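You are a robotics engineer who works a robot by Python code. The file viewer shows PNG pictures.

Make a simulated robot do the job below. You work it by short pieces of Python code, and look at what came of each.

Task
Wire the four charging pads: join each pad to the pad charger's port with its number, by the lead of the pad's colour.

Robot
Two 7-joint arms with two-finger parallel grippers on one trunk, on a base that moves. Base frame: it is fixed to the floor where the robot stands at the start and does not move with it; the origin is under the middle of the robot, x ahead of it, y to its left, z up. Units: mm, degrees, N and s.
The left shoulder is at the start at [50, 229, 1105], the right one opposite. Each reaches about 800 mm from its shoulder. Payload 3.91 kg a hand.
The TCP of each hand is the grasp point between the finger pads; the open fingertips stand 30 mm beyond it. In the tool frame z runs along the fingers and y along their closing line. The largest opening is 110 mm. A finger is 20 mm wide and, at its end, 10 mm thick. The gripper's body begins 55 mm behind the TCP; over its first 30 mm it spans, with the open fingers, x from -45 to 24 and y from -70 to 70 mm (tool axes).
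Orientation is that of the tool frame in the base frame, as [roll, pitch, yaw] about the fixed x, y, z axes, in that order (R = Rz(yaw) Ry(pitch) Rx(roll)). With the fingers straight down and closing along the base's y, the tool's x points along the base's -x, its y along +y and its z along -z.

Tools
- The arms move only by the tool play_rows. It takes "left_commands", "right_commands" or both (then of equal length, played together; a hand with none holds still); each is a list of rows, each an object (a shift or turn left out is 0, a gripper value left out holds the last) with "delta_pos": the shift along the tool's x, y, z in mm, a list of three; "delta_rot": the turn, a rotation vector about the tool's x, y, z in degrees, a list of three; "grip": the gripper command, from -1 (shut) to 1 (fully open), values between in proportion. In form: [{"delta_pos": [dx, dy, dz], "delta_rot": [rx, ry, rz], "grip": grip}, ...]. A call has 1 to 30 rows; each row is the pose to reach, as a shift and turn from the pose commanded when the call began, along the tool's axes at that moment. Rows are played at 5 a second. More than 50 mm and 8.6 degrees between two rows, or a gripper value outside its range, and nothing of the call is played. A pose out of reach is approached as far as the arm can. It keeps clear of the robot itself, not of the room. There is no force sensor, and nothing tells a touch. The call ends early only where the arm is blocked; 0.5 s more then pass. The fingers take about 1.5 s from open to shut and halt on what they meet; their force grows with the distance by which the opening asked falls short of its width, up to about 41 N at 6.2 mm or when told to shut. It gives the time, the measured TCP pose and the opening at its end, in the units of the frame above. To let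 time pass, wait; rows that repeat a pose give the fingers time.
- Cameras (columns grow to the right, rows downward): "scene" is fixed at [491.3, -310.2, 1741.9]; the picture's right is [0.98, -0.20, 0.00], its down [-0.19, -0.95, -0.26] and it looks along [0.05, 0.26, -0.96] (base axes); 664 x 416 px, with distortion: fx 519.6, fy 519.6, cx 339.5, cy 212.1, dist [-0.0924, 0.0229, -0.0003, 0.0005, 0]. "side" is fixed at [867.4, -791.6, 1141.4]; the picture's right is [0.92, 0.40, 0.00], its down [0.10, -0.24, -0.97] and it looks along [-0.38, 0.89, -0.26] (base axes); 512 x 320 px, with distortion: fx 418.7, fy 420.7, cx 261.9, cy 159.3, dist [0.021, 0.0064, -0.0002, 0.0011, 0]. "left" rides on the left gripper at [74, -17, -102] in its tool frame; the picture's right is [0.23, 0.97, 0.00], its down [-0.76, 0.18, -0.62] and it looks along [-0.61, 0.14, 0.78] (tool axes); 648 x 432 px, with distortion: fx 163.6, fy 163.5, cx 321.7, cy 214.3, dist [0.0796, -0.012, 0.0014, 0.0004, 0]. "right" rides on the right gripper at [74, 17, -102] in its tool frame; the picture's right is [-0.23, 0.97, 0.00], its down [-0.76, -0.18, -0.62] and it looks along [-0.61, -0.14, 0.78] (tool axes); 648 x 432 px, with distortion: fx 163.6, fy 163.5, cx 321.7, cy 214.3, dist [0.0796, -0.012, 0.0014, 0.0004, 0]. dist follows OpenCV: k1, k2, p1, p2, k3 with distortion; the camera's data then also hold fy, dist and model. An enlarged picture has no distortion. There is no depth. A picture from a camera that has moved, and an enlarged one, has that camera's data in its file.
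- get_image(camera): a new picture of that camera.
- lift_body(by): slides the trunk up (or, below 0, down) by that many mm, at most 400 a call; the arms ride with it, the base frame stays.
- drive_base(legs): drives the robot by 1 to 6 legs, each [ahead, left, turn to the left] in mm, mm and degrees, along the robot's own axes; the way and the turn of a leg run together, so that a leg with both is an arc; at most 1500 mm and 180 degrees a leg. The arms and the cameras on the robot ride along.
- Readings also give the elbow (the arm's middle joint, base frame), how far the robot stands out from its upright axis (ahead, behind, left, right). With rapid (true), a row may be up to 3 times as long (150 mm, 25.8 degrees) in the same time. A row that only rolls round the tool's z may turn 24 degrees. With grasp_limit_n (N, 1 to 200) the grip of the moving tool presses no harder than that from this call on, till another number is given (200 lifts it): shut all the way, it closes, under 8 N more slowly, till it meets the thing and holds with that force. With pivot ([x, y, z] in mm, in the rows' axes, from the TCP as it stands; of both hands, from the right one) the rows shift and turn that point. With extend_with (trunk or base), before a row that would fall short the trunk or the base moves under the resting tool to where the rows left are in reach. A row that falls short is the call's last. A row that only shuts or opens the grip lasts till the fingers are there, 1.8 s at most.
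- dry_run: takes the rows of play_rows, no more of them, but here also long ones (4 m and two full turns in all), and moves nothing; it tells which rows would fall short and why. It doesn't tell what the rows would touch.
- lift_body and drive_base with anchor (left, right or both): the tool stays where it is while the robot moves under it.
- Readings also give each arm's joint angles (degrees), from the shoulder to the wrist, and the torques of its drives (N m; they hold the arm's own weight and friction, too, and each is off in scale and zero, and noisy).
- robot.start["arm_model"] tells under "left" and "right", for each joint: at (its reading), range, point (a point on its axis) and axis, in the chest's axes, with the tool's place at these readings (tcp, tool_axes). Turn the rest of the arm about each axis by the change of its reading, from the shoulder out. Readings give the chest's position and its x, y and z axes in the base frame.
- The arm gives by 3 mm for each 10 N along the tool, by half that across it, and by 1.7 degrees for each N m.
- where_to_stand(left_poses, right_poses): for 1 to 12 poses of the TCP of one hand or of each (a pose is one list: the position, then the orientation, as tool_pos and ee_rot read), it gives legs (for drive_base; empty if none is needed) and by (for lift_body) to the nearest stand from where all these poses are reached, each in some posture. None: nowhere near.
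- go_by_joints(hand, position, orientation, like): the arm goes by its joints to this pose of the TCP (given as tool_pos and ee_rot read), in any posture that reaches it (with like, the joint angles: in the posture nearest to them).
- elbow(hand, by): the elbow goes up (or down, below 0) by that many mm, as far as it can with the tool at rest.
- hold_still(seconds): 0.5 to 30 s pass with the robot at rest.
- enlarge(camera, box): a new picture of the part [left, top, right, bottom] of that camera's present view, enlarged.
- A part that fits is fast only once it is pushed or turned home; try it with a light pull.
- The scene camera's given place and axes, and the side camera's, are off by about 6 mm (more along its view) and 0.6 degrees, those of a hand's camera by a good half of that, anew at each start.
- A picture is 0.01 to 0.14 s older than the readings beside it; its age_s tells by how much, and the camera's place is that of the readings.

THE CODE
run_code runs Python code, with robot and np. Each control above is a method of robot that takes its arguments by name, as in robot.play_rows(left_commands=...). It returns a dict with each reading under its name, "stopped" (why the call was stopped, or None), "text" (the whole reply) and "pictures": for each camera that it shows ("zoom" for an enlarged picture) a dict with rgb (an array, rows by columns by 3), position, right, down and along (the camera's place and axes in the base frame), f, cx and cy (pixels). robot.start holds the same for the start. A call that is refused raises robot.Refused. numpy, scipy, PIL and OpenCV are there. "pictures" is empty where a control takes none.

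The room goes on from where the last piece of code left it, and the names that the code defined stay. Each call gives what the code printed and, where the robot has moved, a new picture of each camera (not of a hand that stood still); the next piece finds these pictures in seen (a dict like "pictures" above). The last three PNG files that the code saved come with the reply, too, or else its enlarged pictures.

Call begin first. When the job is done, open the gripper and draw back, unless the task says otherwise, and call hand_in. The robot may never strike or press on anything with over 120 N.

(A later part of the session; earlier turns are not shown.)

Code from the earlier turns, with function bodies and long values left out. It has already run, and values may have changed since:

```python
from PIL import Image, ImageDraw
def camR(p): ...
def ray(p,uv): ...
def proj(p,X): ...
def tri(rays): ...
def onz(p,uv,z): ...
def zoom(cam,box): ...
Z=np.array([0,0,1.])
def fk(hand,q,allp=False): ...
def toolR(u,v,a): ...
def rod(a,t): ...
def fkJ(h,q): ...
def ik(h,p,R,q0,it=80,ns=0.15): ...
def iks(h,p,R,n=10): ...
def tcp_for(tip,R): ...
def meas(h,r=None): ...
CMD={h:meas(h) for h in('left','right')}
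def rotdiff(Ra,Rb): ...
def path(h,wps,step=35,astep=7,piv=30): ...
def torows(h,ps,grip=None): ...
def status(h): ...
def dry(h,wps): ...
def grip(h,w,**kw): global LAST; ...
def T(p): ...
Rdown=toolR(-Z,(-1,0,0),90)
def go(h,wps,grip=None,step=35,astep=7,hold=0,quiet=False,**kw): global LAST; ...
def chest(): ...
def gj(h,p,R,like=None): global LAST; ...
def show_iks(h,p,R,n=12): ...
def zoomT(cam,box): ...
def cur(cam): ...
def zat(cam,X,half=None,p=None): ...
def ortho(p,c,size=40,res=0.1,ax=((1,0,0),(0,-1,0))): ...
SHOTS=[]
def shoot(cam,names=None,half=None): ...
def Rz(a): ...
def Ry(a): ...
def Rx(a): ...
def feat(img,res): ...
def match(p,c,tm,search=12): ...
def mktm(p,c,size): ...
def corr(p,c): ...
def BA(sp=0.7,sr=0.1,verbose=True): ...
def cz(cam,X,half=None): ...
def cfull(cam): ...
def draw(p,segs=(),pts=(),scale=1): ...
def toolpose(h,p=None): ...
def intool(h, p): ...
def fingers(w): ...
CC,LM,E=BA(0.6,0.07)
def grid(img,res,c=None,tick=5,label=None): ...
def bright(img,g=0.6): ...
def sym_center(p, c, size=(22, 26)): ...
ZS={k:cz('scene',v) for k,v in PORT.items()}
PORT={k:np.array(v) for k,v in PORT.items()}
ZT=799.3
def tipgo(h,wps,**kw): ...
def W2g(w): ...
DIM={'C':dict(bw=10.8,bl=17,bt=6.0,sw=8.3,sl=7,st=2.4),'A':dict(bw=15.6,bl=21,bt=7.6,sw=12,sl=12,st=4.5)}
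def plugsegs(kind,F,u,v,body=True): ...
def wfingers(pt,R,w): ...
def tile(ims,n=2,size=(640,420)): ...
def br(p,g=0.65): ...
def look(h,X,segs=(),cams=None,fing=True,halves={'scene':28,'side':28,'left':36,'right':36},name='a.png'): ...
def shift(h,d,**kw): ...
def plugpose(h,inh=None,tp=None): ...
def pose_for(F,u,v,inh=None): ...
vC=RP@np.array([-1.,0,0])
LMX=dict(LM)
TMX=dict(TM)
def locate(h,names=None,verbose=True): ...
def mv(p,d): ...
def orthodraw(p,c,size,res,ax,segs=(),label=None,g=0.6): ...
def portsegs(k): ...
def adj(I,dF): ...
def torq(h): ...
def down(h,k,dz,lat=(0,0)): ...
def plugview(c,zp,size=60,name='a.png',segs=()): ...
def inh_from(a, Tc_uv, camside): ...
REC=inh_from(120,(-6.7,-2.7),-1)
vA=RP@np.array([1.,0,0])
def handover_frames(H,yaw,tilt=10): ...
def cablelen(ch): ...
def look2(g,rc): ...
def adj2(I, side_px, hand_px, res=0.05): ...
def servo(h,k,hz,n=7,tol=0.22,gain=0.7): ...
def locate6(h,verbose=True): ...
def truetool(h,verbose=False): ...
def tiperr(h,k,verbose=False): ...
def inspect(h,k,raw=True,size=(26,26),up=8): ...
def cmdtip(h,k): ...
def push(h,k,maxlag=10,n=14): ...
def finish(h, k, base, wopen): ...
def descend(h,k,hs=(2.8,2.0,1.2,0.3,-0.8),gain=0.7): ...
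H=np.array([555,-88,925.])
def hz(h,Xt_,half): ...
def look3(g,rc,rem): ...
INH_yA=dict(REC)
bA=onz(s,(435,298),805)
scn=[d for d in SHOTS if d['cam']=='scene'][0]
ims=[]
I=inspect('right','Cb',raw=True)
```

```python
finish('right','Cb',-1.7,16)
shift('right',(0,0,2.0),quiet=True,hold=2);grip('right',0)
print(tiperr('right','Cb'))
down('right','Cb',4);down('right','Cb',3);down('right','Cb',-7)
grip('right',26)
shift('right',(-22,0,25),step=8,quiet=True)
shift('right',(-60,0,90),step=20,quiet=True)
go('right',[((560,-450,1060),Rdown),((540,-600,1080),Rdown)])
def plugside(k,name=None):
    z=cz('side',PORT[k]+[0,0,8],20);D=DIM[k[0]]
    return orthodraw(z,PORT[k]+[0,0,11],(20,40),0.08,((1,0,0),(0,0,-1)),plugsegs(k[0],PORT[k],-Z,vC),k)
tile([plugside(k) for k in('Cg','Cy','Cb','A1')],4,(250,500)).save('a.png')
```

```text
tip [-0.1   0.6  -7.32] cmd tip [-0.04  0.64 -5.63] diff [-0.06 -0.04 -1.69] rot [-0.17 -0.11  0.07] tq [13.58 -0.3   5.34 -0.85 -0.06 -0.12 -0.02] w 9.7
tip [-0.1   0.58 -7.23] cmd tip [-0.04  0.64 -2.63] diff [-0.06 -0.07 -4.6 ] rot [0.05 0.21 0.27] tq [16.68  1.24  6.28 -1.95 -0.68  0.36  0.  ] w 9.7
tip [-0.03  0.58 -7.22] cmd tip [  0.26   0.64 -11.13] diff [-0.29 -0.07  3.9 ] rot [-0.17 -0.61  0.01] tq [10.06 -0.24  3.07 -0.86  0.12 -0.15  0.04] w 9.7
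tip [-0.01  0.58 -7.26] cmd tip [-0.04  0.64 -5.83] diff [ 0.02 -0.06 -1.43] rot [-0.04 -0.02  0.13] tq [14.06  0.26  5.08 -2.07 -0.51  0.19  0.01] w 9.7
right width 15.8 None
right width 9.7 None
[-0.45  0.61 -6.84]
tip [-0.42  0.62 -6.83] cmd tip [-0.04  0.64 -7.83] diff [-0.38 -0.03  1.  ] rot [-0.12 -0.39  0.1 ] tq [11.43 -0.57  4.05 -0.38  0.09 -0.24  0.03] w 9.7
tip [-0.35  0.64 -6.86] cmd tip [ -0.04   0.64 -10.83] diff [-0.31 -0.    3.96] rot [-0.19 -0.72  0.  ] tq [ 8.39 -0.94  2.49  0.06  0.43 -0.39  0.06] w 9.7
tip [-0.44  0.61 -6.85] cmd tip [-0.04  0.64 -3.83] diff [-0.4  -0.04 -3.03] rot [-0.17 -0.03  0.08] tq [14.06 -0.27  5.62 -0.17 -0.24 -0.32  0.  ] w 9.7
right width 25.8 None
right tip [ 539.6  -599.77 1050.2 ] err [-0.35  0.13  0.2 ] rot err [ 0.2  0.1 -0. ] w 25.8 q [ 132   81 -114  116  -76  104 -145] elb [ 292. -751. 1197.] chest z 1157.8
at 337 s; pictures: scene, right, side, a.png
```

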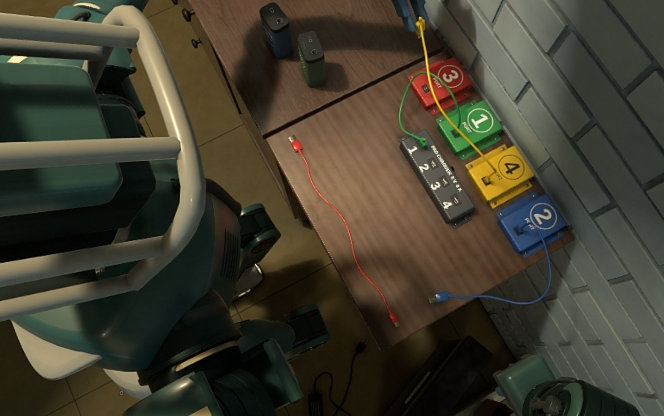

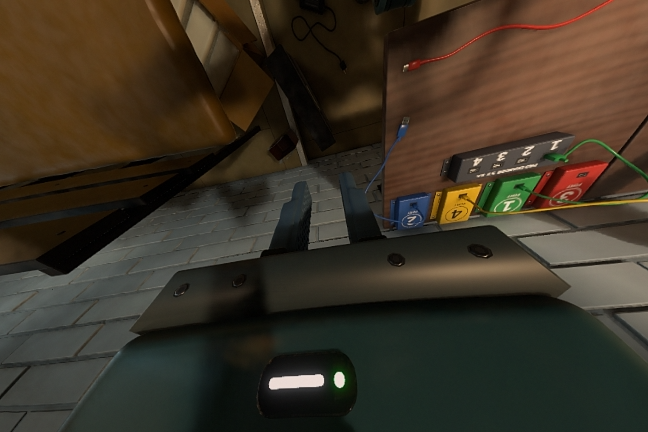

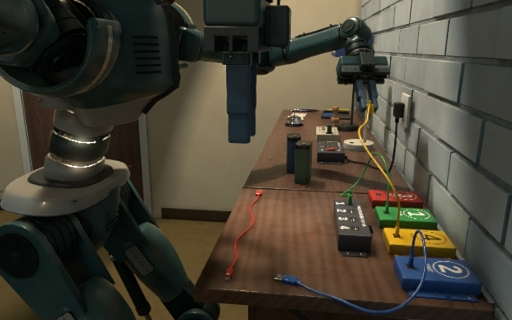

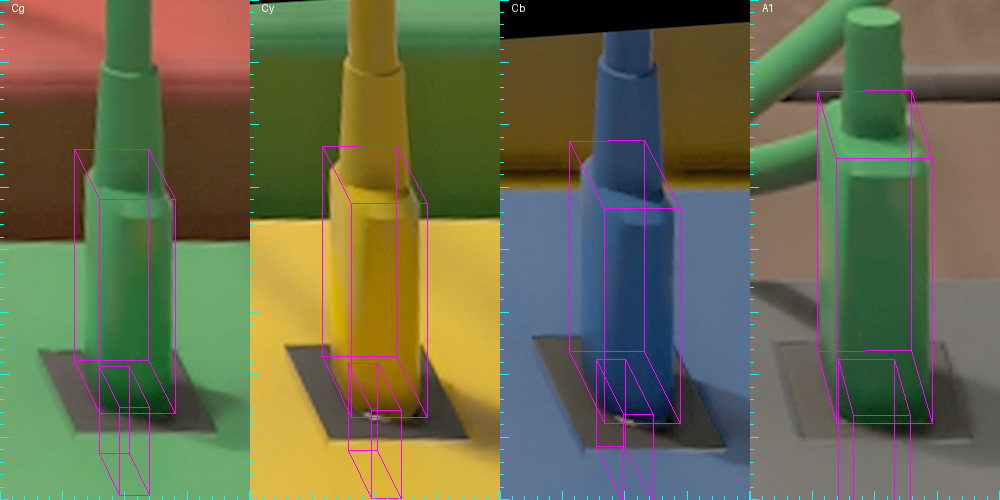

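```python
INH=dict(INH_yA)
go('left',[pose_for((650,-130,1030),-Z,Rz(-55)@vA),pose_for((580,-280,990),-Z,Rz(-10)@vA),pose_for((590,-330,920),-Z,vA)],step=15,astep=5)
```

```text
left tip [ 587.78 -329.95  928.1 ] err [0.34 0.65 1.32] rot err [-0.08 -0.3   0.18] w 14.6 q [ 84  -5 -92 101  54 -98 104] elb [ 539.  -37. 1121.] chest z 1156.5
at 343 s; pictures: scene, left, side
```

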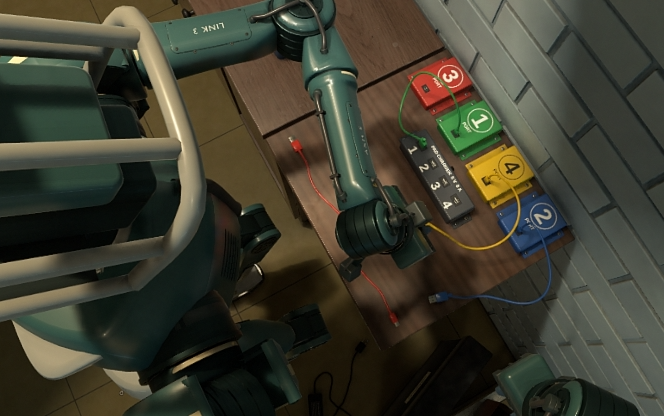

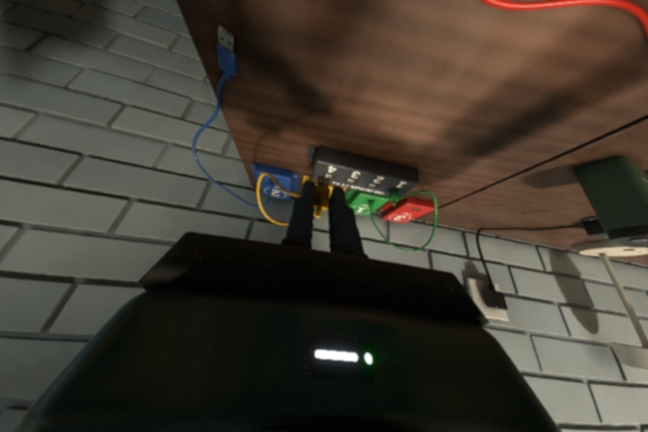

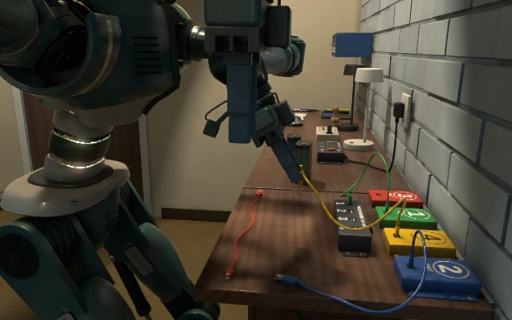

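```python
go('left',[pose_for(PORT['A4']+[0,0,50],-Z,vA)],step=10,quiet=True)
go('left',[pose_for(PORT['A4']+[0,0,17],-Z,vA)],step=6,hold=2)
I=inspect('left','A4',size=(26,32),up=11)
```

```text
left tip [ 688.13 -309.42  857.27] err [-0.26  0.74  0.17] rot err [-0.17 -0.2  -0.07] w 14.6 q [ 78  -1 -97  84  48 -82  91] elb [ 537.  -13. 1088.] chest z 1155.4
loc [ 0.06 -0.41 -0.15  0.01  0.02  0.07] [('D1', 0.03), ('D2', 0.03), ('D3', 0.04), ('D4', 0.02), ('Pr', 0.04), ('Nr', 0.04), ('Ng', 0.04), ('Nb', 0.02), ('T2', 0.01), ('T3', 0.04), ('T4', 0.05)]
model tip - port [ 0.4  -0.62  4.58] u [0.004, -0.003, -1.0] v [1.0, 0.004, 0.004]
at 347 s; pictures: scene, left, side, a.png
```

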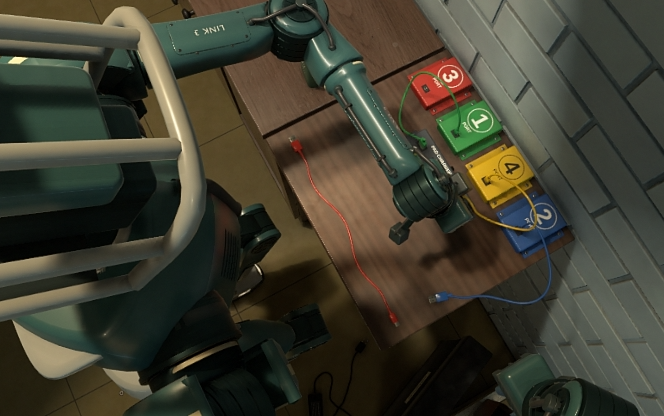

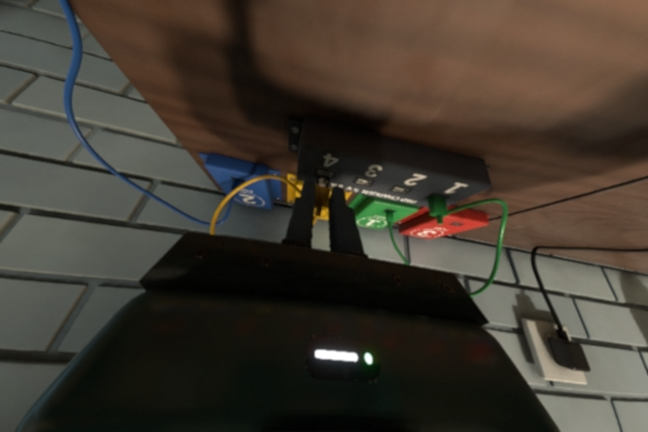

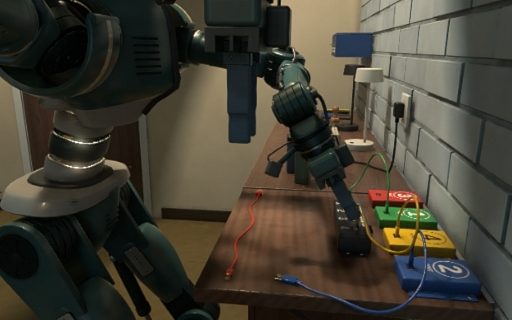

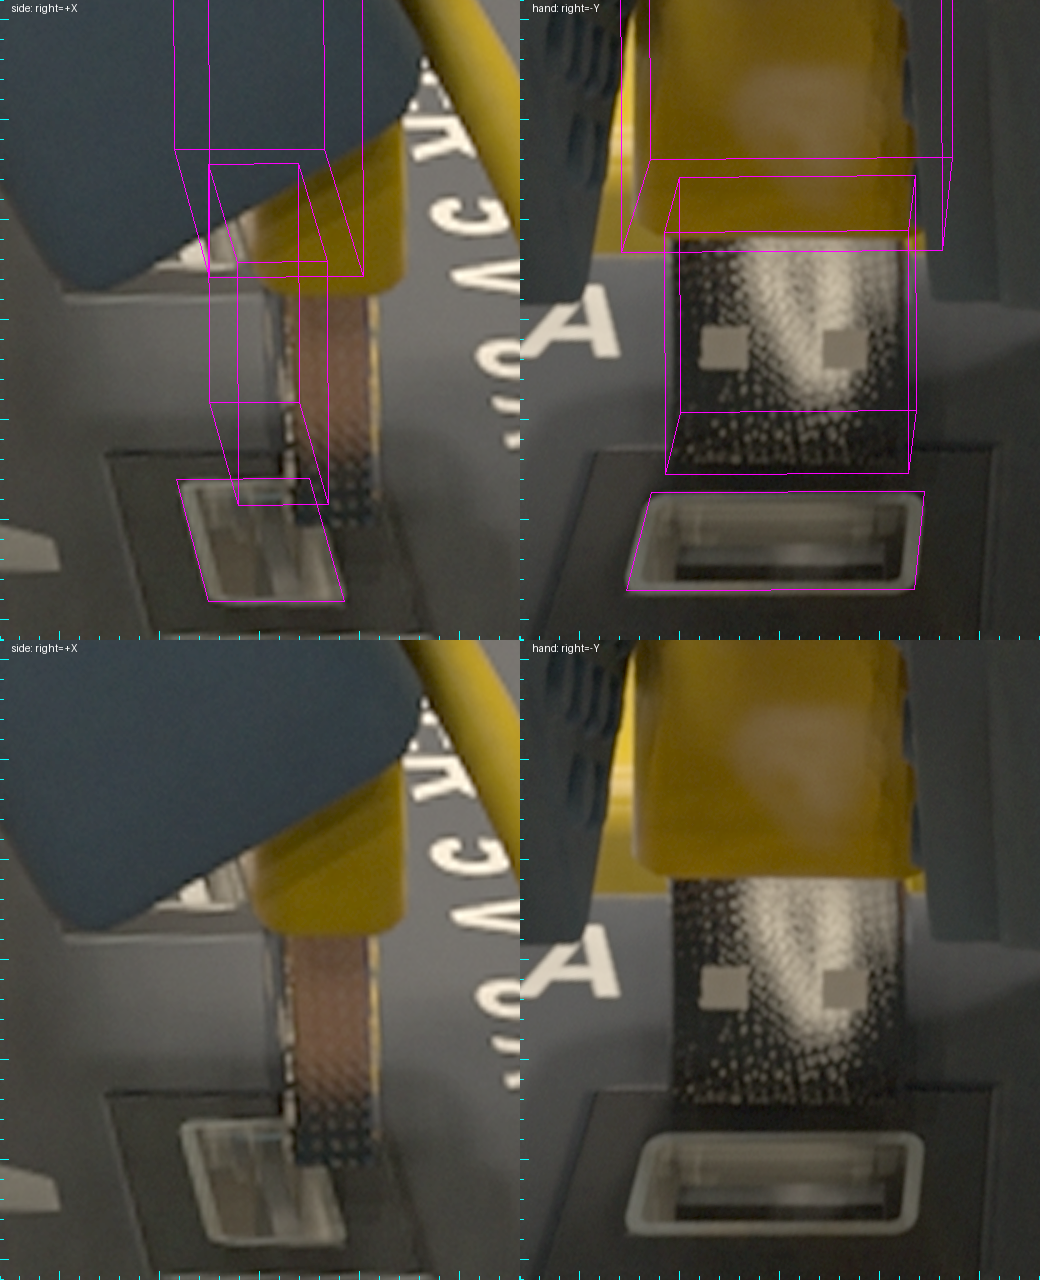

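```python
adj2(I,(51,19),(0.5,-11))
def adjrot(I,Rw,kind):
    L=DIM[kind]['sl'];tip=INH['F']+L*INH['u'];Rt=I['R'].T@Rw@I['R']
    INH['u']=Rt@INH['u'];INH['v']=Rt@INH['v'];INH['F']=tip-L*INH['u']
adjrot(I,Ry(-0.7),'A')
go('left',[pose_for(PORT['A4']+[-0.4,0.6,16.4],-Z,vA)],step=6,hold=2)
I=inspect('left','A4',size=(26,32),up=11,raw=False);Image.open('a.png').save('b.png')
e=descend('left','A4',hs=(2.6,1.7,0.9,0.1,-1.0))
I=inspect('left','A4',raw=False)
```

```text
dF [ 2.55  0.33 -1.16] resid [-0.04  0.07 -0.02 -0.07]
left tip [ 685.4  -309.91  857.49] err [-0.11 -0.01 -0.14] rot err [-0.18  0.2  -0.07] w 14.6 q [ 79  -1 -97  84  50 -81  91] elb [ 538.  -16. 1095.] chest z 1155.0
loc [-0.07  0.11 -0.86  0.06  0.07  0.02] [('D1', 0.05), ('D2', 0.04), ('D3', 0.04), ('D4', 0.02), ('Pr', 0.02), ('Nr', 0.02), ('Ng', 0.02), ('Nb', 0.02), ('T2', 0.0), ('T3', 0.04), ('T4', 0.04)]
model tip - port [-0.15 -1.05  4.37] u [-0.003, -0.003, -1.0] v [1.0, 0.004, -0.003]
[-0.15 -1.05  4.37] [12.5   0.44  4.88  1.12 -0.58  0.08  0.03]
tip [ 0.13 -0.11  2.03] cmd tip [-0.29  1.33  2.63] diff [ 0.43 -1.44 -0.6 ] rot [-0.13  0.26  0.04] tq [13.07  0.    4.89  1.01 -0.56  0.03  0.11] w 14.6
tip [ 0.16 -0.17  2.2 ] cmd tip [-0.39  1.41  2.3 ] diff [ 0.55 -1.58 -0.11] rot [-0.13  0.24  0.03] tq [13.19 -0.16  4.72  1.01 -0.62  0.04 -0.03] w 14.6
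tip [ 0.23 -0.11  0.59] cmd tip [-0.5   1.53  1.01] diff [ 0.73 -1.64 -0.42] rot [-0.06  0.21 -0.11] tq [12.82 -0.36  4.7   1.32 -0.57  0.04  0.08] w 14.6
tip [ 0.22 -0.11 -0.49] cmd tip [-0.66  1.6   0.52] diff [ 0.88 -1.71 -1.01] rot [-0.17  0.18 -0.06] tq [12.87 -0.52  4.91  1.1  -0.58  0.12  0.05] w 14.6
tip [ 0.16 -0.18 -0.45] cmd tip [-0.82  1.68  0.01] diff [ 0.98 -1.86 -0.46] rot [-0.17  0.18 -0.07] tq [13.22 -0.06  4.58  1.05 -0.6   0.01  0.08] w 14.6
loc [-0.54 -0.62 -0.09  0.01  0.03  0.01] [('D1', 0.05), ('D2', 0.03), ('D3', 0.04), ('D4', 0.02), ('Pr', 0.02), ('Nr', 0.02), ('Ng', 0.03), ('Nb', 0.03), ('T2', 0.03), ('T3', 0.04), ('T4', 0.05)]
model tip - port [ 0.16 -0.18 -0.45] u [-0.003, -0.003, -1.0] v [1.0, 0.004, -0.003]
at 352 s; pictures: scene, left, side, b.png, a.png
```

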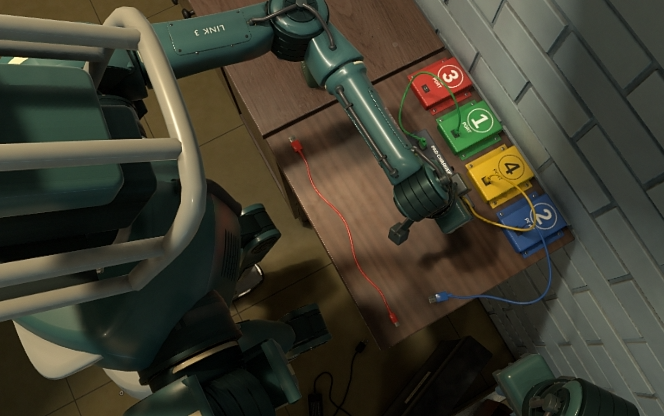

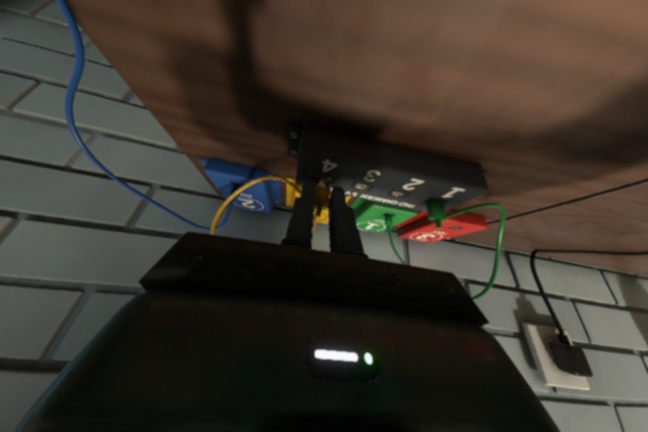

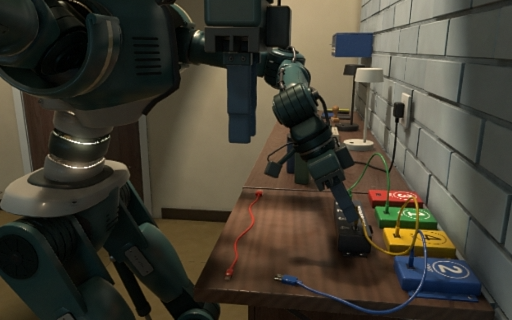

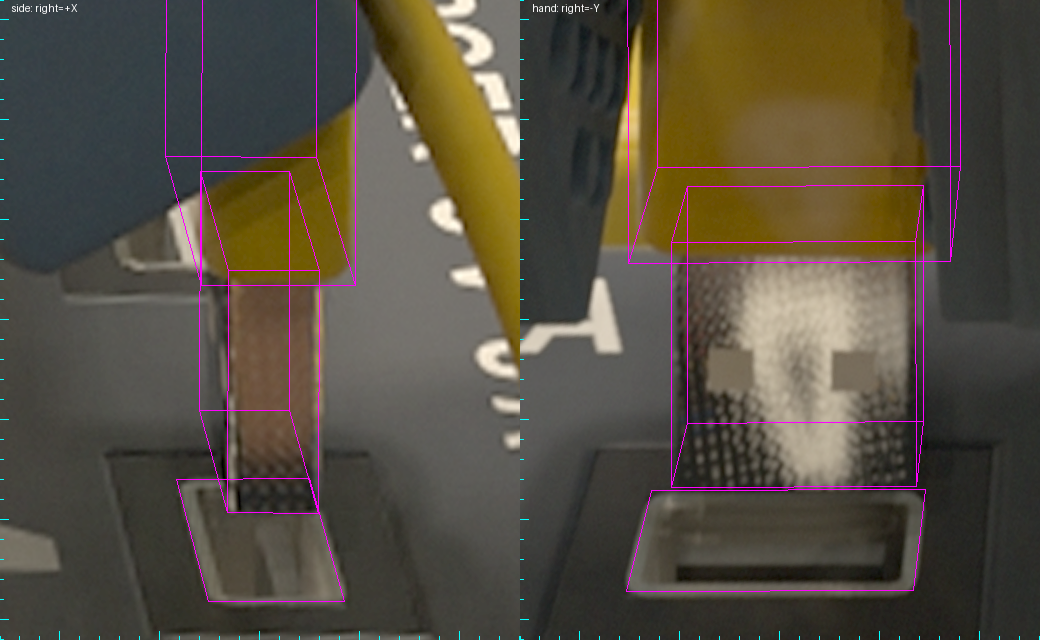

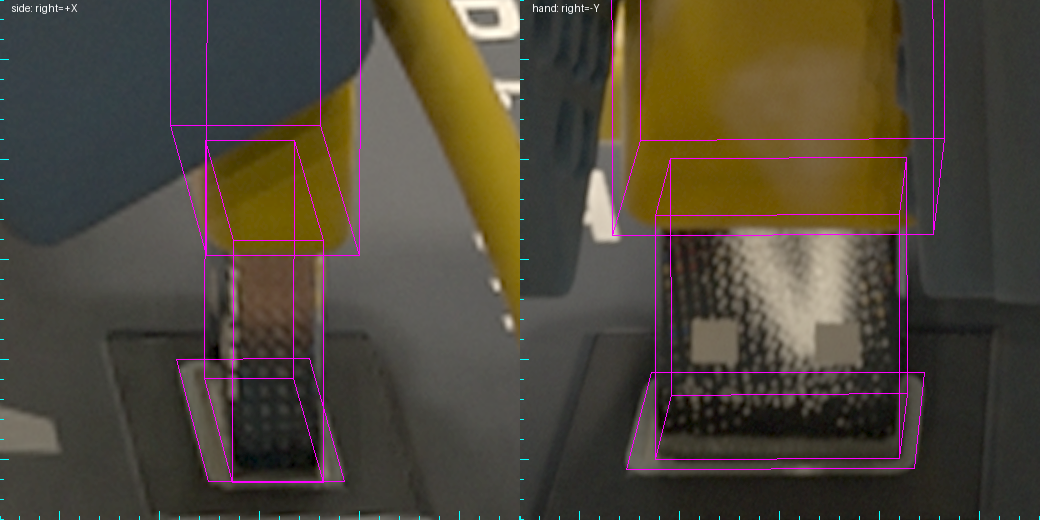

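```python
e=push('left','A4',8.5)
I=inspect('left','A4',raw=True)
```

```text
tip [ 0.1   0.03 -1.86] cmd tip [-0.77  1.68 -1.99] diff [ 0.87 -1.65  0.13] rot [-0.2   0.17 -0.09] tq [12.38 -0.41  4.52  0.58 -0.59 -0.08  0.07] w 14.6
tip [ 0.1   0.02 -3.21] cmd tip [-0.72  1.68 -3.99] diff [ 0.82 -1.66  0.78] rot [-0.35  0.07 -0.12] tq [11.92  0.79  3.6   0.58 -0.37 -0.1   0.09] w 14.6
tip [ 0.12  0.01 -5.4 ] cmd tip [-0.67  1.68 -5.99] diff [ 0.78 -1.67  0.59] rot [-0.02 -0.    0.01] tq [11.32  0.16  3.77  0.74 -0.51  0.19  0.12] w 14.6
tip [ 0.09  0.01 -5.82] cmd tip [-0.62  1.68 -7.99] diff [ 0.71 -1.67  2.17] rot [-0.23 -0.2  -0.17] tq [10.74  0.9   3.19  0.59 -0.35 -0.04 -0.02] w 14.6
tip [ 0.1   0.01 -6.45] cmd tip [-0.57  1.68 -9.99] diff [ 0.67 -1.67  3.54] rot [-0.23 -0.27 -0.14] tq [10.01  0.86  2.07  0.5  -0.22 -0.01  0.04] w 14.6
tip [ 0.11  0.01 -7.39] cmd tip [ -0.52   1.68 -11.99] diff [ 0.63 -1.67  4.6 ] rot [-0.24 -0.47 -0.07] tq [ 8.73  0.77  1.79 -0.08  0.08  0.11  0.05] w 14.6
tip [ 0.11 -0.   -8.06] cmd tip [ -0.47   1.68 -13.99] diff [ 0.58 -1.68  5.93] rot [-0.28 -0.63 -0.05] tq [7.52 0.96 1.22 0.2  0.34 0.09 0.02] w 14.6
tip [  0.11   0.01 -11.21] cmd tip [ -0.42   1.68 -15.99] diff [ 0.53 -1.67  4.78] rot [-0.12 -0.32 -0.08] tq [ 8.77  1.01  2.42 -0.14 -0.18  0.34 -0.04] w 14.6
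tip [  0.15   0.01 -12.31] cmd tip [ -0.37   1.68 -17.99] diff [ 0.52 -1.67  5.68] rot [-0.03 -0.6  -0.09] tq [ 7.92  0.96  1.07  0.14  0.14  0.46 -0.01] w 14.6
tip [  0.18   0.   -12.36] cmd tip [ -0.32   1.68 -19.99] diff [ 0.49 -1.68  7.63] rot [-0.09 -0.77  0.01] tq [ 6.26  0.59  0.3  -0.12  0.48  0.67  0.03] w 14.6
tip [  0.21  -0.   -12.4 ] cmd tip [ -0.27   1.68 -21.99] diff [ 0.48 -1.68  9.59] rot [-0.17 -0.86  0.03] tq [ 4.83  0.88 -0.73 -0.74  0.75  0.79  0.01] w 14.6
loc [ 0.21  0.01 -1.28 -0.07 -0.01  0.02] [('D1', 0.06), ('D2', 0.03), ('D3', 0.04), ('D4', 0.02), ('Nr', 0.04), ('Ng', 0.02), ('Nb', 0.02), ('T2', 0.02), ('T3', 0.03), ('T4', 0.02)]
model tip - port [  0.21  -0.   -12.4 ] u [0.016, -0.003, -1.0] v [1.0, 0.005, 0.016]
at 364 s; pictures: scene, left, side, a.png
```

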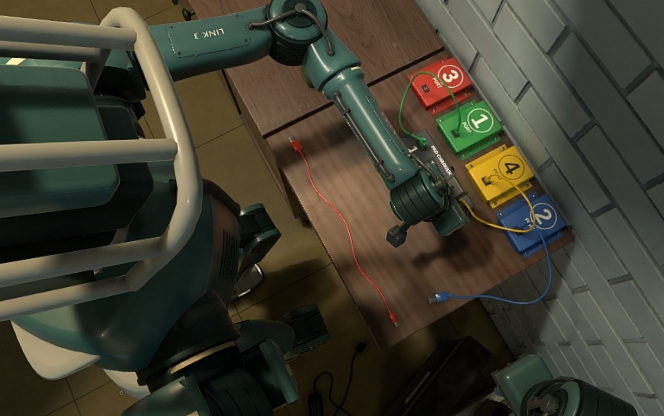

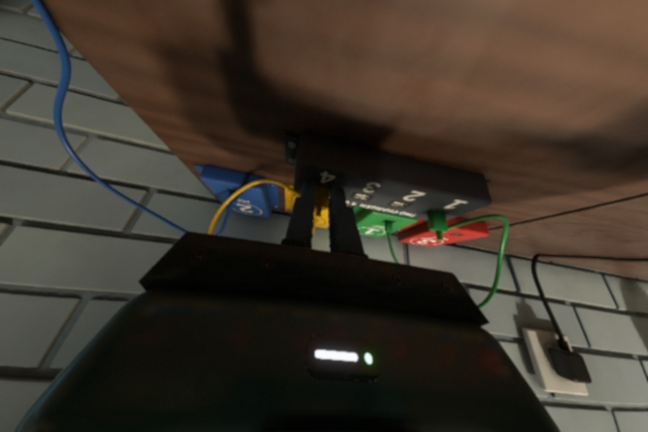

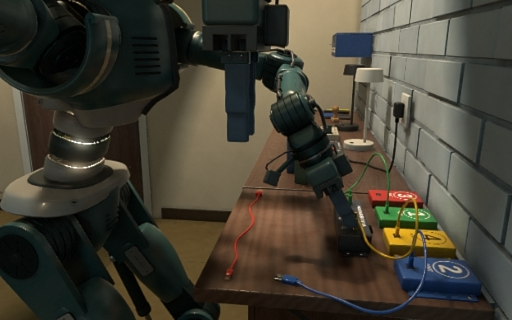

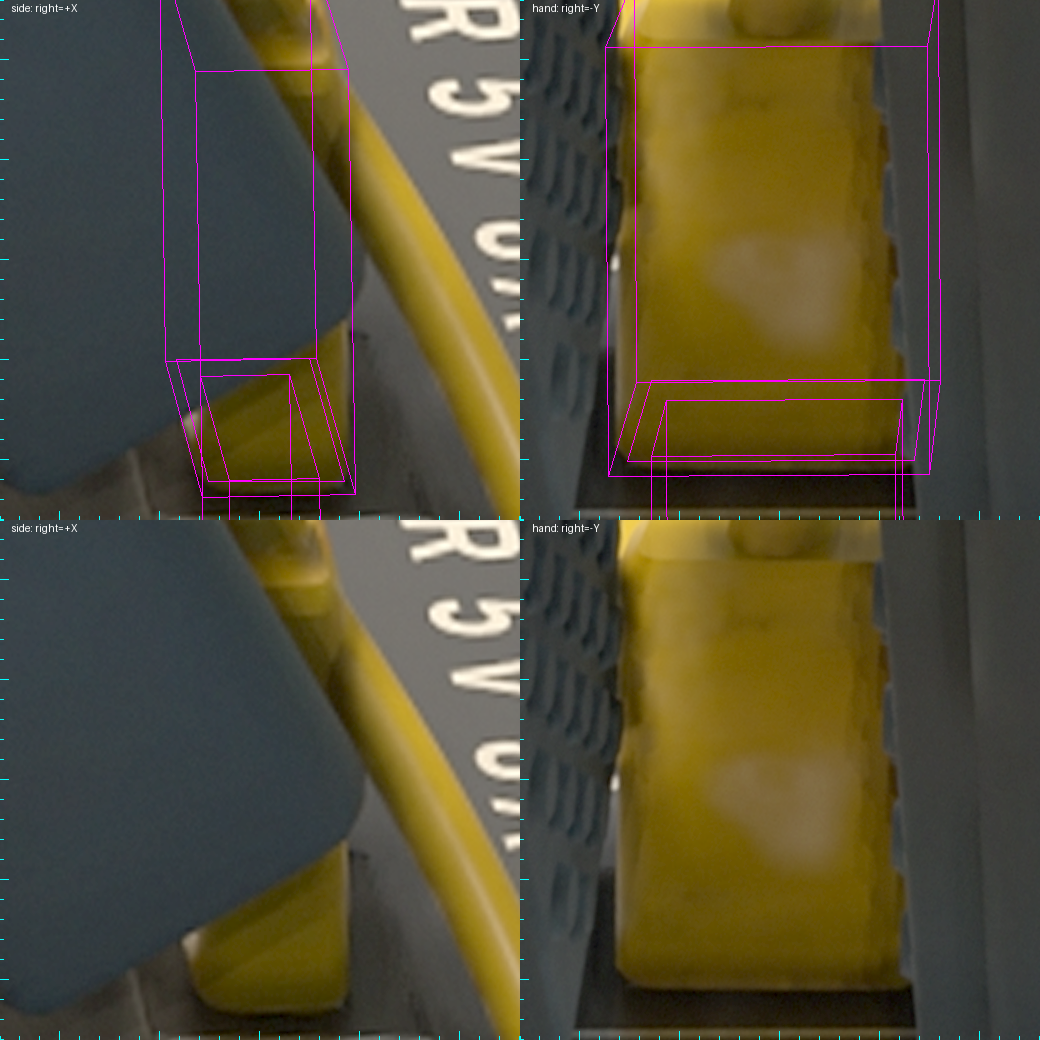

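```python
finish('left','A4',-0.6,26)
shift('left',(-22,0,16),step=8,quiet=True)
shift('left',(-50,0,70),step=20,quiet=True)
uH,vH=handover_frames(H,180+12);pR,RR=pose_for((560,-69,925.),uH,vH,REC);preL=pR-130*RR[:,2]+[20,20,0]
p0,R0=CMD['left']
go('left',[(p0+[0,120,80],R0),(preL,RR)])
c=plugview(bA,805.3)
tile([br(cz('scene',(720,-380,850),100))['rgb'],br(cz('side',(720,-380,850),85))['rgb']]).save('b.png')
```

```text
tip [  0.09   0.04 -12.37] cmd tip [ -0.57   1.68 -11.8 ] diff [ 0.66 -1.64 -0.58] rot [-0.17  0.09 -0.09] tq [12.83 -0.39  4.51  0.55 -0.52 -0.15  0.02] w 14.6
tip [  0.05   0.03 -12.3 ] cmd tip [-0.57  1.68 -8.8 ] diff [ 0.62 -1.65 -3.51] rot [-0.22  0.32 -0.19] tq [15.33  0.22  5.93  0.27 -1.27 -0.48  0.03] w 14.6
tip [  0.15   0.03 -12.31] cmd tip [ -0.27   1.68 -17.3 ] diff [ 0.42 -1.65  4.98] rot [-0.22 -0.31 -0.  ] tq [ 9.63  1.04  2.13 -0.67 -0.33  0.36 -0.07] w 14.6
tip [  0.11   0.04 -12.31] cmd tip [ -0.57   1.68 -12.  ] diff [ 0.68 -1.64 -0.31] rot [-0.3   0.04 -0.05] tq [12.47  1.68  3.85  0.4  -0.63 -0.46  0.06] w 14.6
left width 26.3 None
left tip [ 562.64   36.99 1030.99] err [0.8  0.71 0.1 ] rot err [-0.46 -0.25 -0.27] w 26.3 q [ 79  87 -71 119 123 -70 -49] elb [ 273.  320. 1155.] chest z 1154.2
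at 379 s; pictures: scene, left, side, a.png, b.png
```

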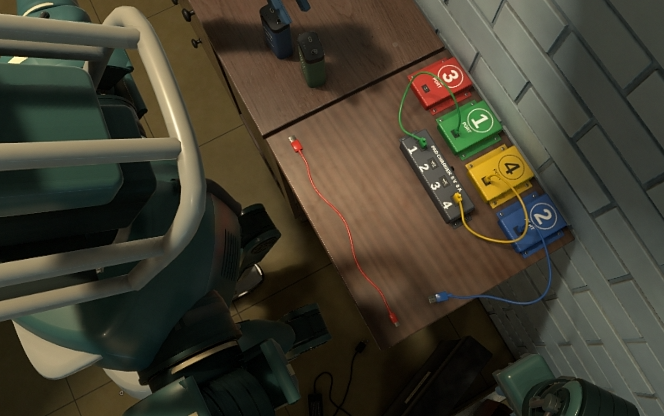

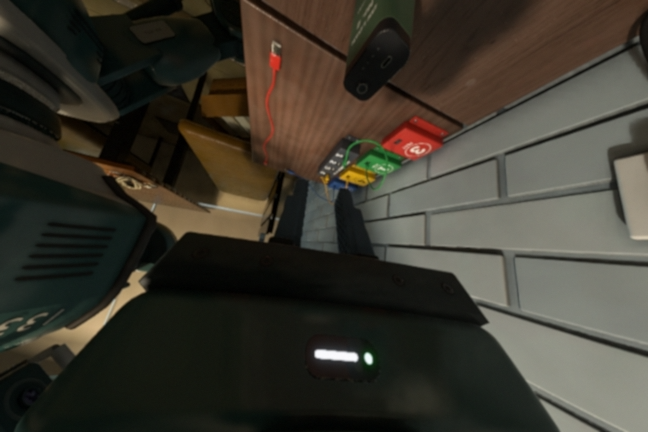

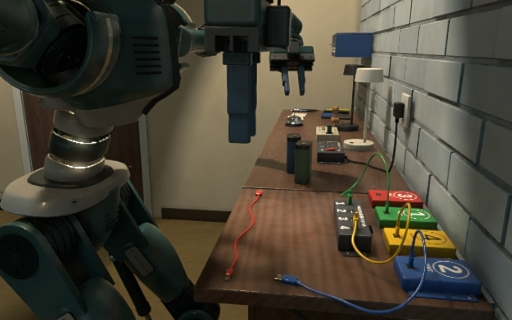

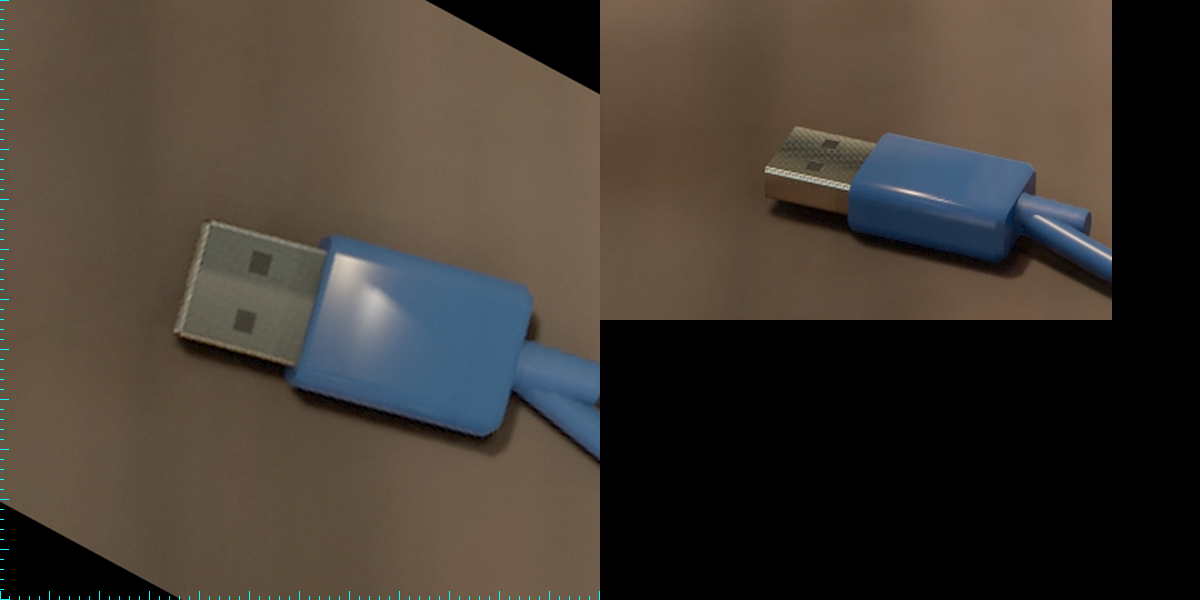

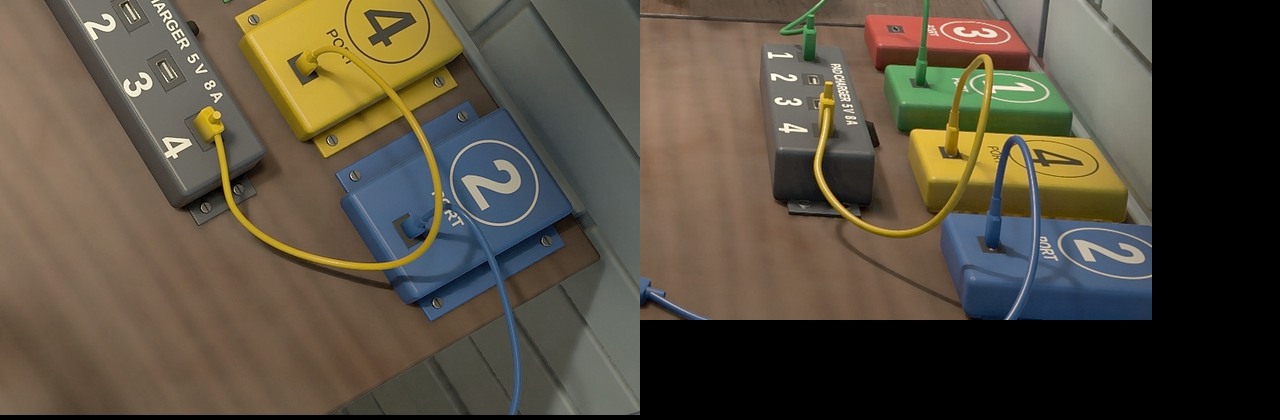

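```python
tipc=bA+np.array([(192.5-299.5)/10,-(278-299.5)/10,0])
uA=np.array([-np.cos(np.radians(14.5)),np.sin(np.radians(14.5)),0]);FA=tipc-12*uA;FA[2]=ZT+3.8;print(FA)
plugview(bA,805.3,segs=plugsegs('A',FA,uA,Z))
GIV20=inh_from(20,(13.9,0.0),-1);GIV0=inh_from(0,(12.3,-3.3),-1);GIV=GIV0
pG,RG=pose_for(FA,uA,Z,GIV)
H=np.array([507,-612,895.]);uH,vH=handover_frames(H,-20,20)
pR,RR=pose_for(H,uH,vH,REC);pL,RL=pose_for(H,uH,vH,GIV);pre=pR-130*RR[:,2]
for h,p,R,q0 in(('left',pG,RG,[90,0,-110,60,-80,70,40]),('left',pL,RL,[68,0,-90,60,-64,40,-54]),('right',pR,RR,[54,90,-71,115,112,-52,-60]),('right',pre,RR,[54,90,-71,115,112,-52,-60])):
    q,e,m,ps=ik(h,p-chest(),R,q0);print(h,q,e,m,ps[3]+chest(),ps[5]+chest())
print(pre)
```

```text
[ 573.61 -443.44  803.1 ]
left [  71.3   -23.    -95.61   49.7  -104.78   81.93   64.94] 76.06578728558048 0.0 [ 498.99 -128.02 1063.42] [ 595.13 -407.53 1008.5 ]
left [ 57.15 -23.   -84.65  43.81 -56.82  39.92 -77.72] 51.03266848347596 0.0 [ 470.92 -128.02 1005.28] [ 595.65 -395.11  946.17]
right [  82.55  105.69 -105.44  104.26  141.66  -61.58  -96.4 ] 2.3881447368209633e-13 22.341140906363137 [ 171.25 -750.25 1157.26] [ 447.76 -774.92 1041.79]
right [ 94.78 111.61 -97.8   90.36 138.22 -88.68 -93.25] 3.302522233520562e-13 25.77944689722287 [ 141.5  -742.09 1143.4 ] [ 413.69 -868.5  1125.35]
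[ 463.43 -731.71 1003.22]
at 379 s; pictures: a.png
```

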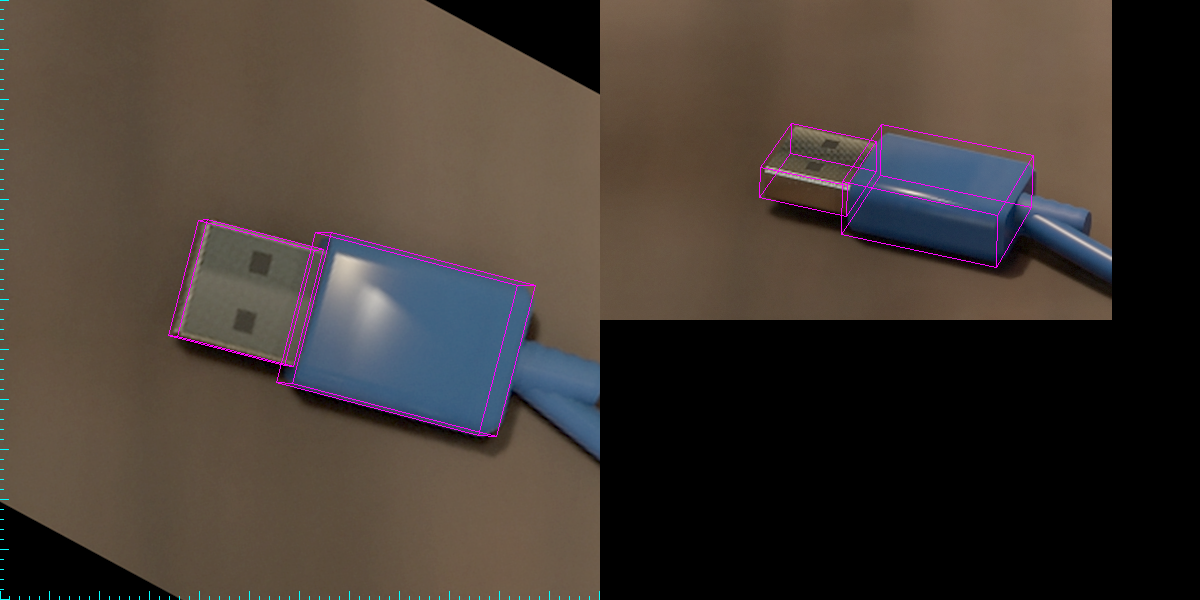

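```python
GIV=GIV20;FA=FA+[0.3,0,0]
pG,RG=pose_for(FA,uA,Z,GIV)
H=np.array([600,-205,1005.]);uH,vH=handover_frames(H,180+15,-10)
pR,RR=pose_for(H,uH,vH,REC);pL,RL=pose_for(H,uH,vH,GIV);pre=pR-110*RR[:,2]
d=(PORT['Cb']+[0,0,17])-(H-21*uH);print('chord',np.linalg.norm(d),'d.n',d@(-.5*uH+.866*vH)/np.linalg.norm(d))
for h,p,R,q0 in(('right',pG,RG,[90,40,-110,90,-80,70,40]),('right',pL,RL,[68,20,-90,90,-64,40,-54]),('left',pR,RR,[54,60,-71,115,112,-52,-60]),('left',pre,RR,[54,60,-71,115,112,-52,-60])):
    q,e,m,ps=ik(h,p-chest(),R,q0);print(h,q,e,m,ps[3]+chest(),ps[5]+chest())
def trace(zs,zd,pts_s,pts_d):
    # points of the scene picture, matched to a polyline in the side picture
    P=np.array(pts_d,float);P=np.vstack([np.linspace(P[i],P[i+1],20) for i in range(len(P)-1)]);rd=[ray(zd,p) for p in P];out=[];j0=0
    for p in pts_s:
        r0=ray(zs,p);c=[tri([r0,r]) for r in rd];e=np.array([x[1][0] for x in c])+0.002*np.abs(np.arange(len(c))-j0);j0=int(e.argmin());out.append(np.r_[c[j0][0],c[j0][1][0]])
    return np.round(np.array(out))
zs_=cz('scene',(720,-380,850),100);zd_=cz('side',(720,-380,850),85)
print(trace(zs_,zd_,[(222,165),(245,225),(290,253),(350,266),(410,258),(437,220),(430,150),(395,100),(350,56),(325,51)],
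 [(188,110),(180,165),(190,205),(225,229),(260,234),(295,222),(322,190),(341,140),(349,85),(343,57),(325,70),(315,100)]))
```

```text
chord 320.820293025997 d.n 0.4977837650548611
right [ 74.71  50.53 -96.23 100.13 -84.74  82.83  62.76] 3.2917403695935165e-13 32.16888340580891 [ 441.01 -673.23 1095.99] [ 633.39 -458.86 1009.8 ]
right [ 54.59  39.12 -63.87  95.91 -41.35  57.15 -78.06] 4.896075754686097e-13 48.08631023727301 [ 447.01 -628.19 1015.33] [ 655.42 -411.95 1029.51]
left [ 94.71  31.93 -83.21 111.29  95.37 -77.23   5.14] 2.261485859988207e-13 32.705885884924484 [ 509.15  158.49 1179.1 ] [ 580.18 -130.94 1218.83]
left [108.01  36.64 -79.49 108.65 110.74 -84.89   1.12] 3.1730891178456946e-13 30.10989989060556 [ 483.25  180.62 1238.25] [ 570.45  -94.59 1322.19]
[[ 688. -332.  836.    0.]
 [ 689. -365.  814.    1.]
 [ 682. -394.  873.    0.]
 [ 723. -413.  826.    0.]
 [ 743. -425.  854.    0.]
 [ 754. -416.  885.    0.]
 [ 759. -384.  911.    1.]
 [ 767. -352.  892.    0.]
 [ 779. -314.  851.    0.]
 [ 780. -301.  824.    0.]]
at 379 s; pictures: 2786_zoom.png, 2788_zoom.png
```

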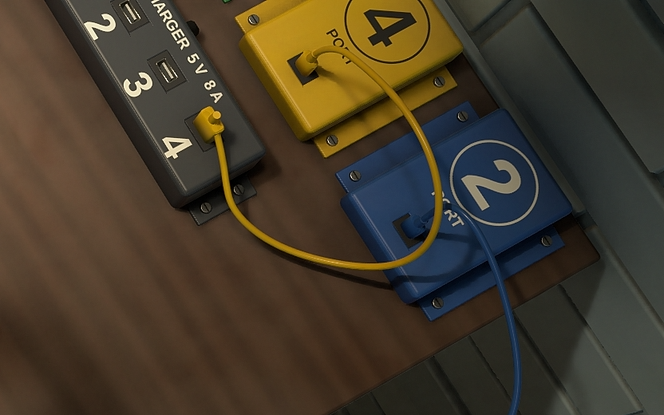

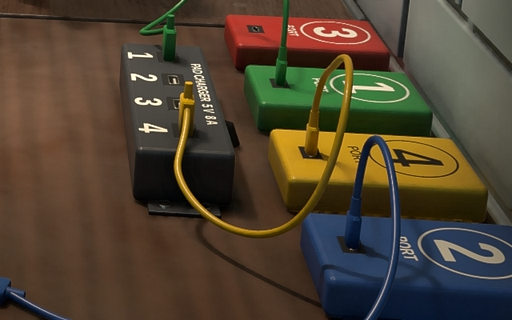

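```python
go('right',[((560,-470,1040),Rz(-90)@Rdown),(pG+[0,0,140],RG),(pG+[0,0,40],RG)],grip=W2g(28))
go('right',[(pG+[0,0,10],RG)],step=10,hold=2)
Zs=look('right',FA,plugsegs('A',FA,uA,Z))
```

```text
right tip [ 557.57 -438.3   842.79] err [-2.92  1.71 -0.29] rot err [-0.02 -0.1   0.2 ] w 27.6 q [ 101   46 -125  103  -69   71   61] elb [ 458. -661. 1189.] chest z 1157.0
right tip [ 558.81 -438.34  810.79] err [-1.68  1.65 -2.29] rot err [-0.02 -0.1   0.1 ] w 27.6 q [  97   45 -126  101  -71   68   60] elb [ 466. -655. 1174.] chest z 1157.0
tip by camera pose [ 558.74 -439.16  811.29]
at 388 s; pictures: scene, right, side, a.png
```

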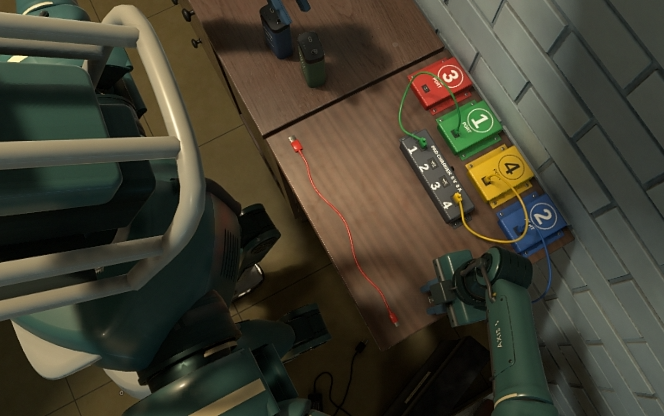

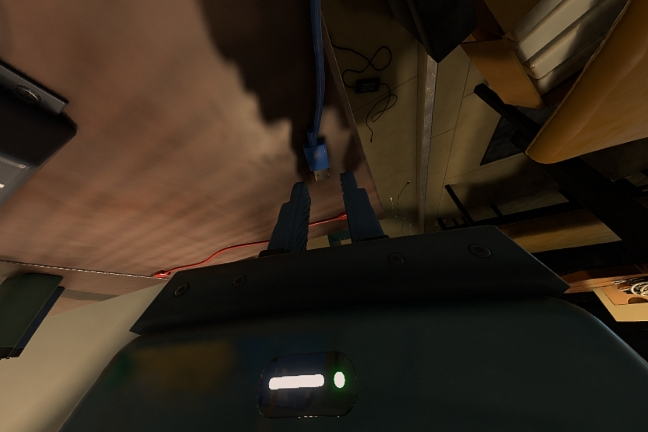

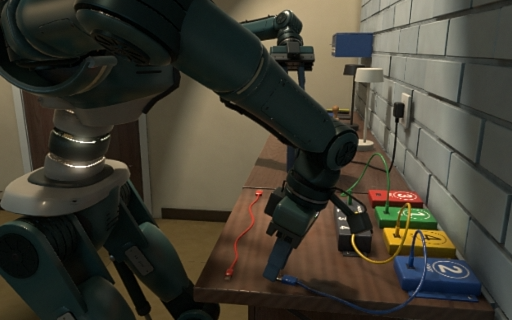

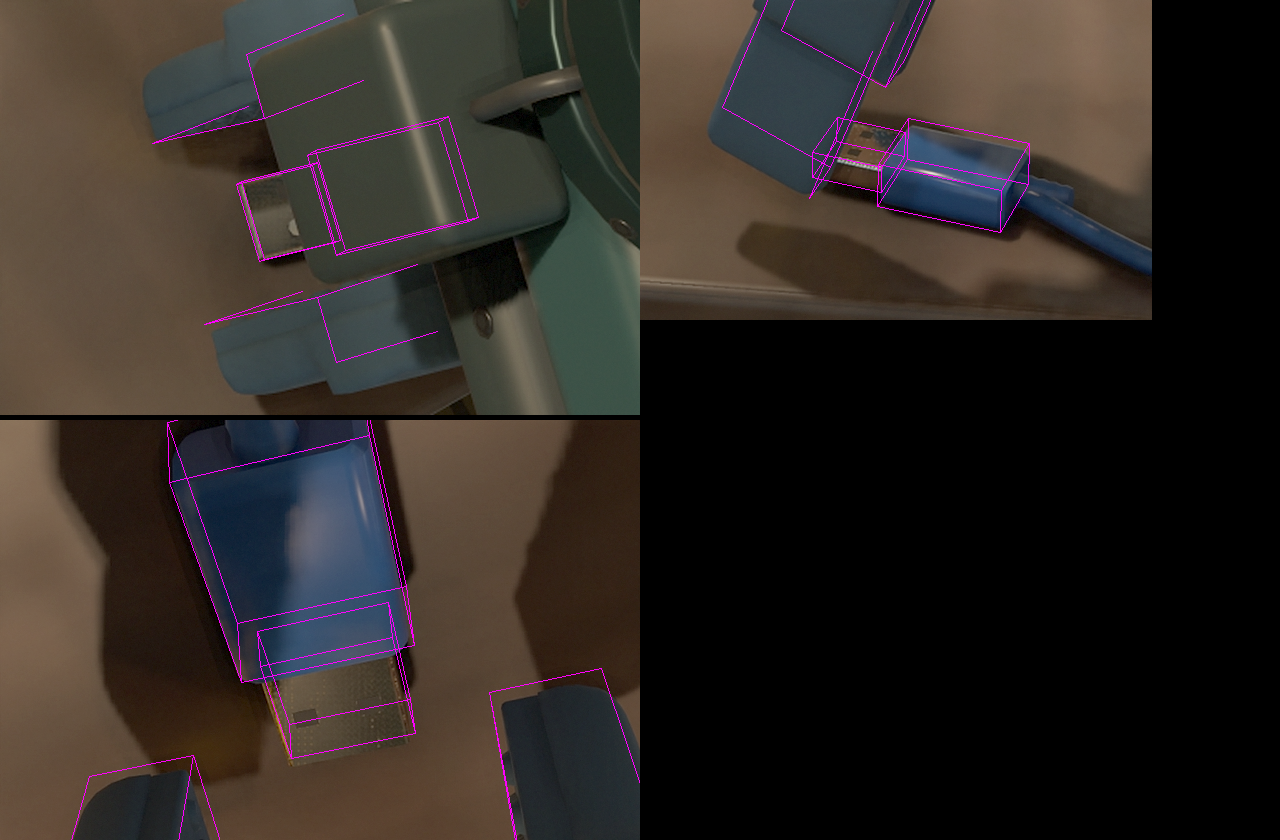

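```python
shift('right',(1.3,-0.4,-8.8),step=4,hold=2)
grip('right',17);grip('right',0)
shift('right',(0,0,30),step=8,hold=1,quiet=True)
go('right',[pose_for((600,-450,920),(0,-np.cos(.2),np.sin(.2)),(0,np.sin(.2),np.cos(.2)),GIV)],step=15,astep=6,hold=1)
F,u_,v_=plugpose('right',GIV)
tile([br(cz('side',F+12*u_,22))['rgb'],draw(br(hz('right',GIV['F'],36)),plugsegs('A',GIV['F'],GIV['u'],GIV['v']))]).save('a.png')
```

```text
right tip [ 560.5  -439.67  802.49] err [-1.29  0.72 -1.79] rot err [-0.02 -0.1   0.1 ] w 27.9 q [  96   45 -126  100  -71   67   59] elb [ 469. -654. 1170.] chest z 1157.0
right width 17.0 None
right width 11.2 None
right tip [ 601.05 -461.58  921.45] err [ 1.02  2.11 -1.35] rot err [-0.14 -0.    0.1 ] w 11.2 q [ 111   32 -125  111  -90   93  -17] elb [ 495. -595. 1244.] chest z 1155.4
at 395 s; pictures: scene, right, side, a.png
```

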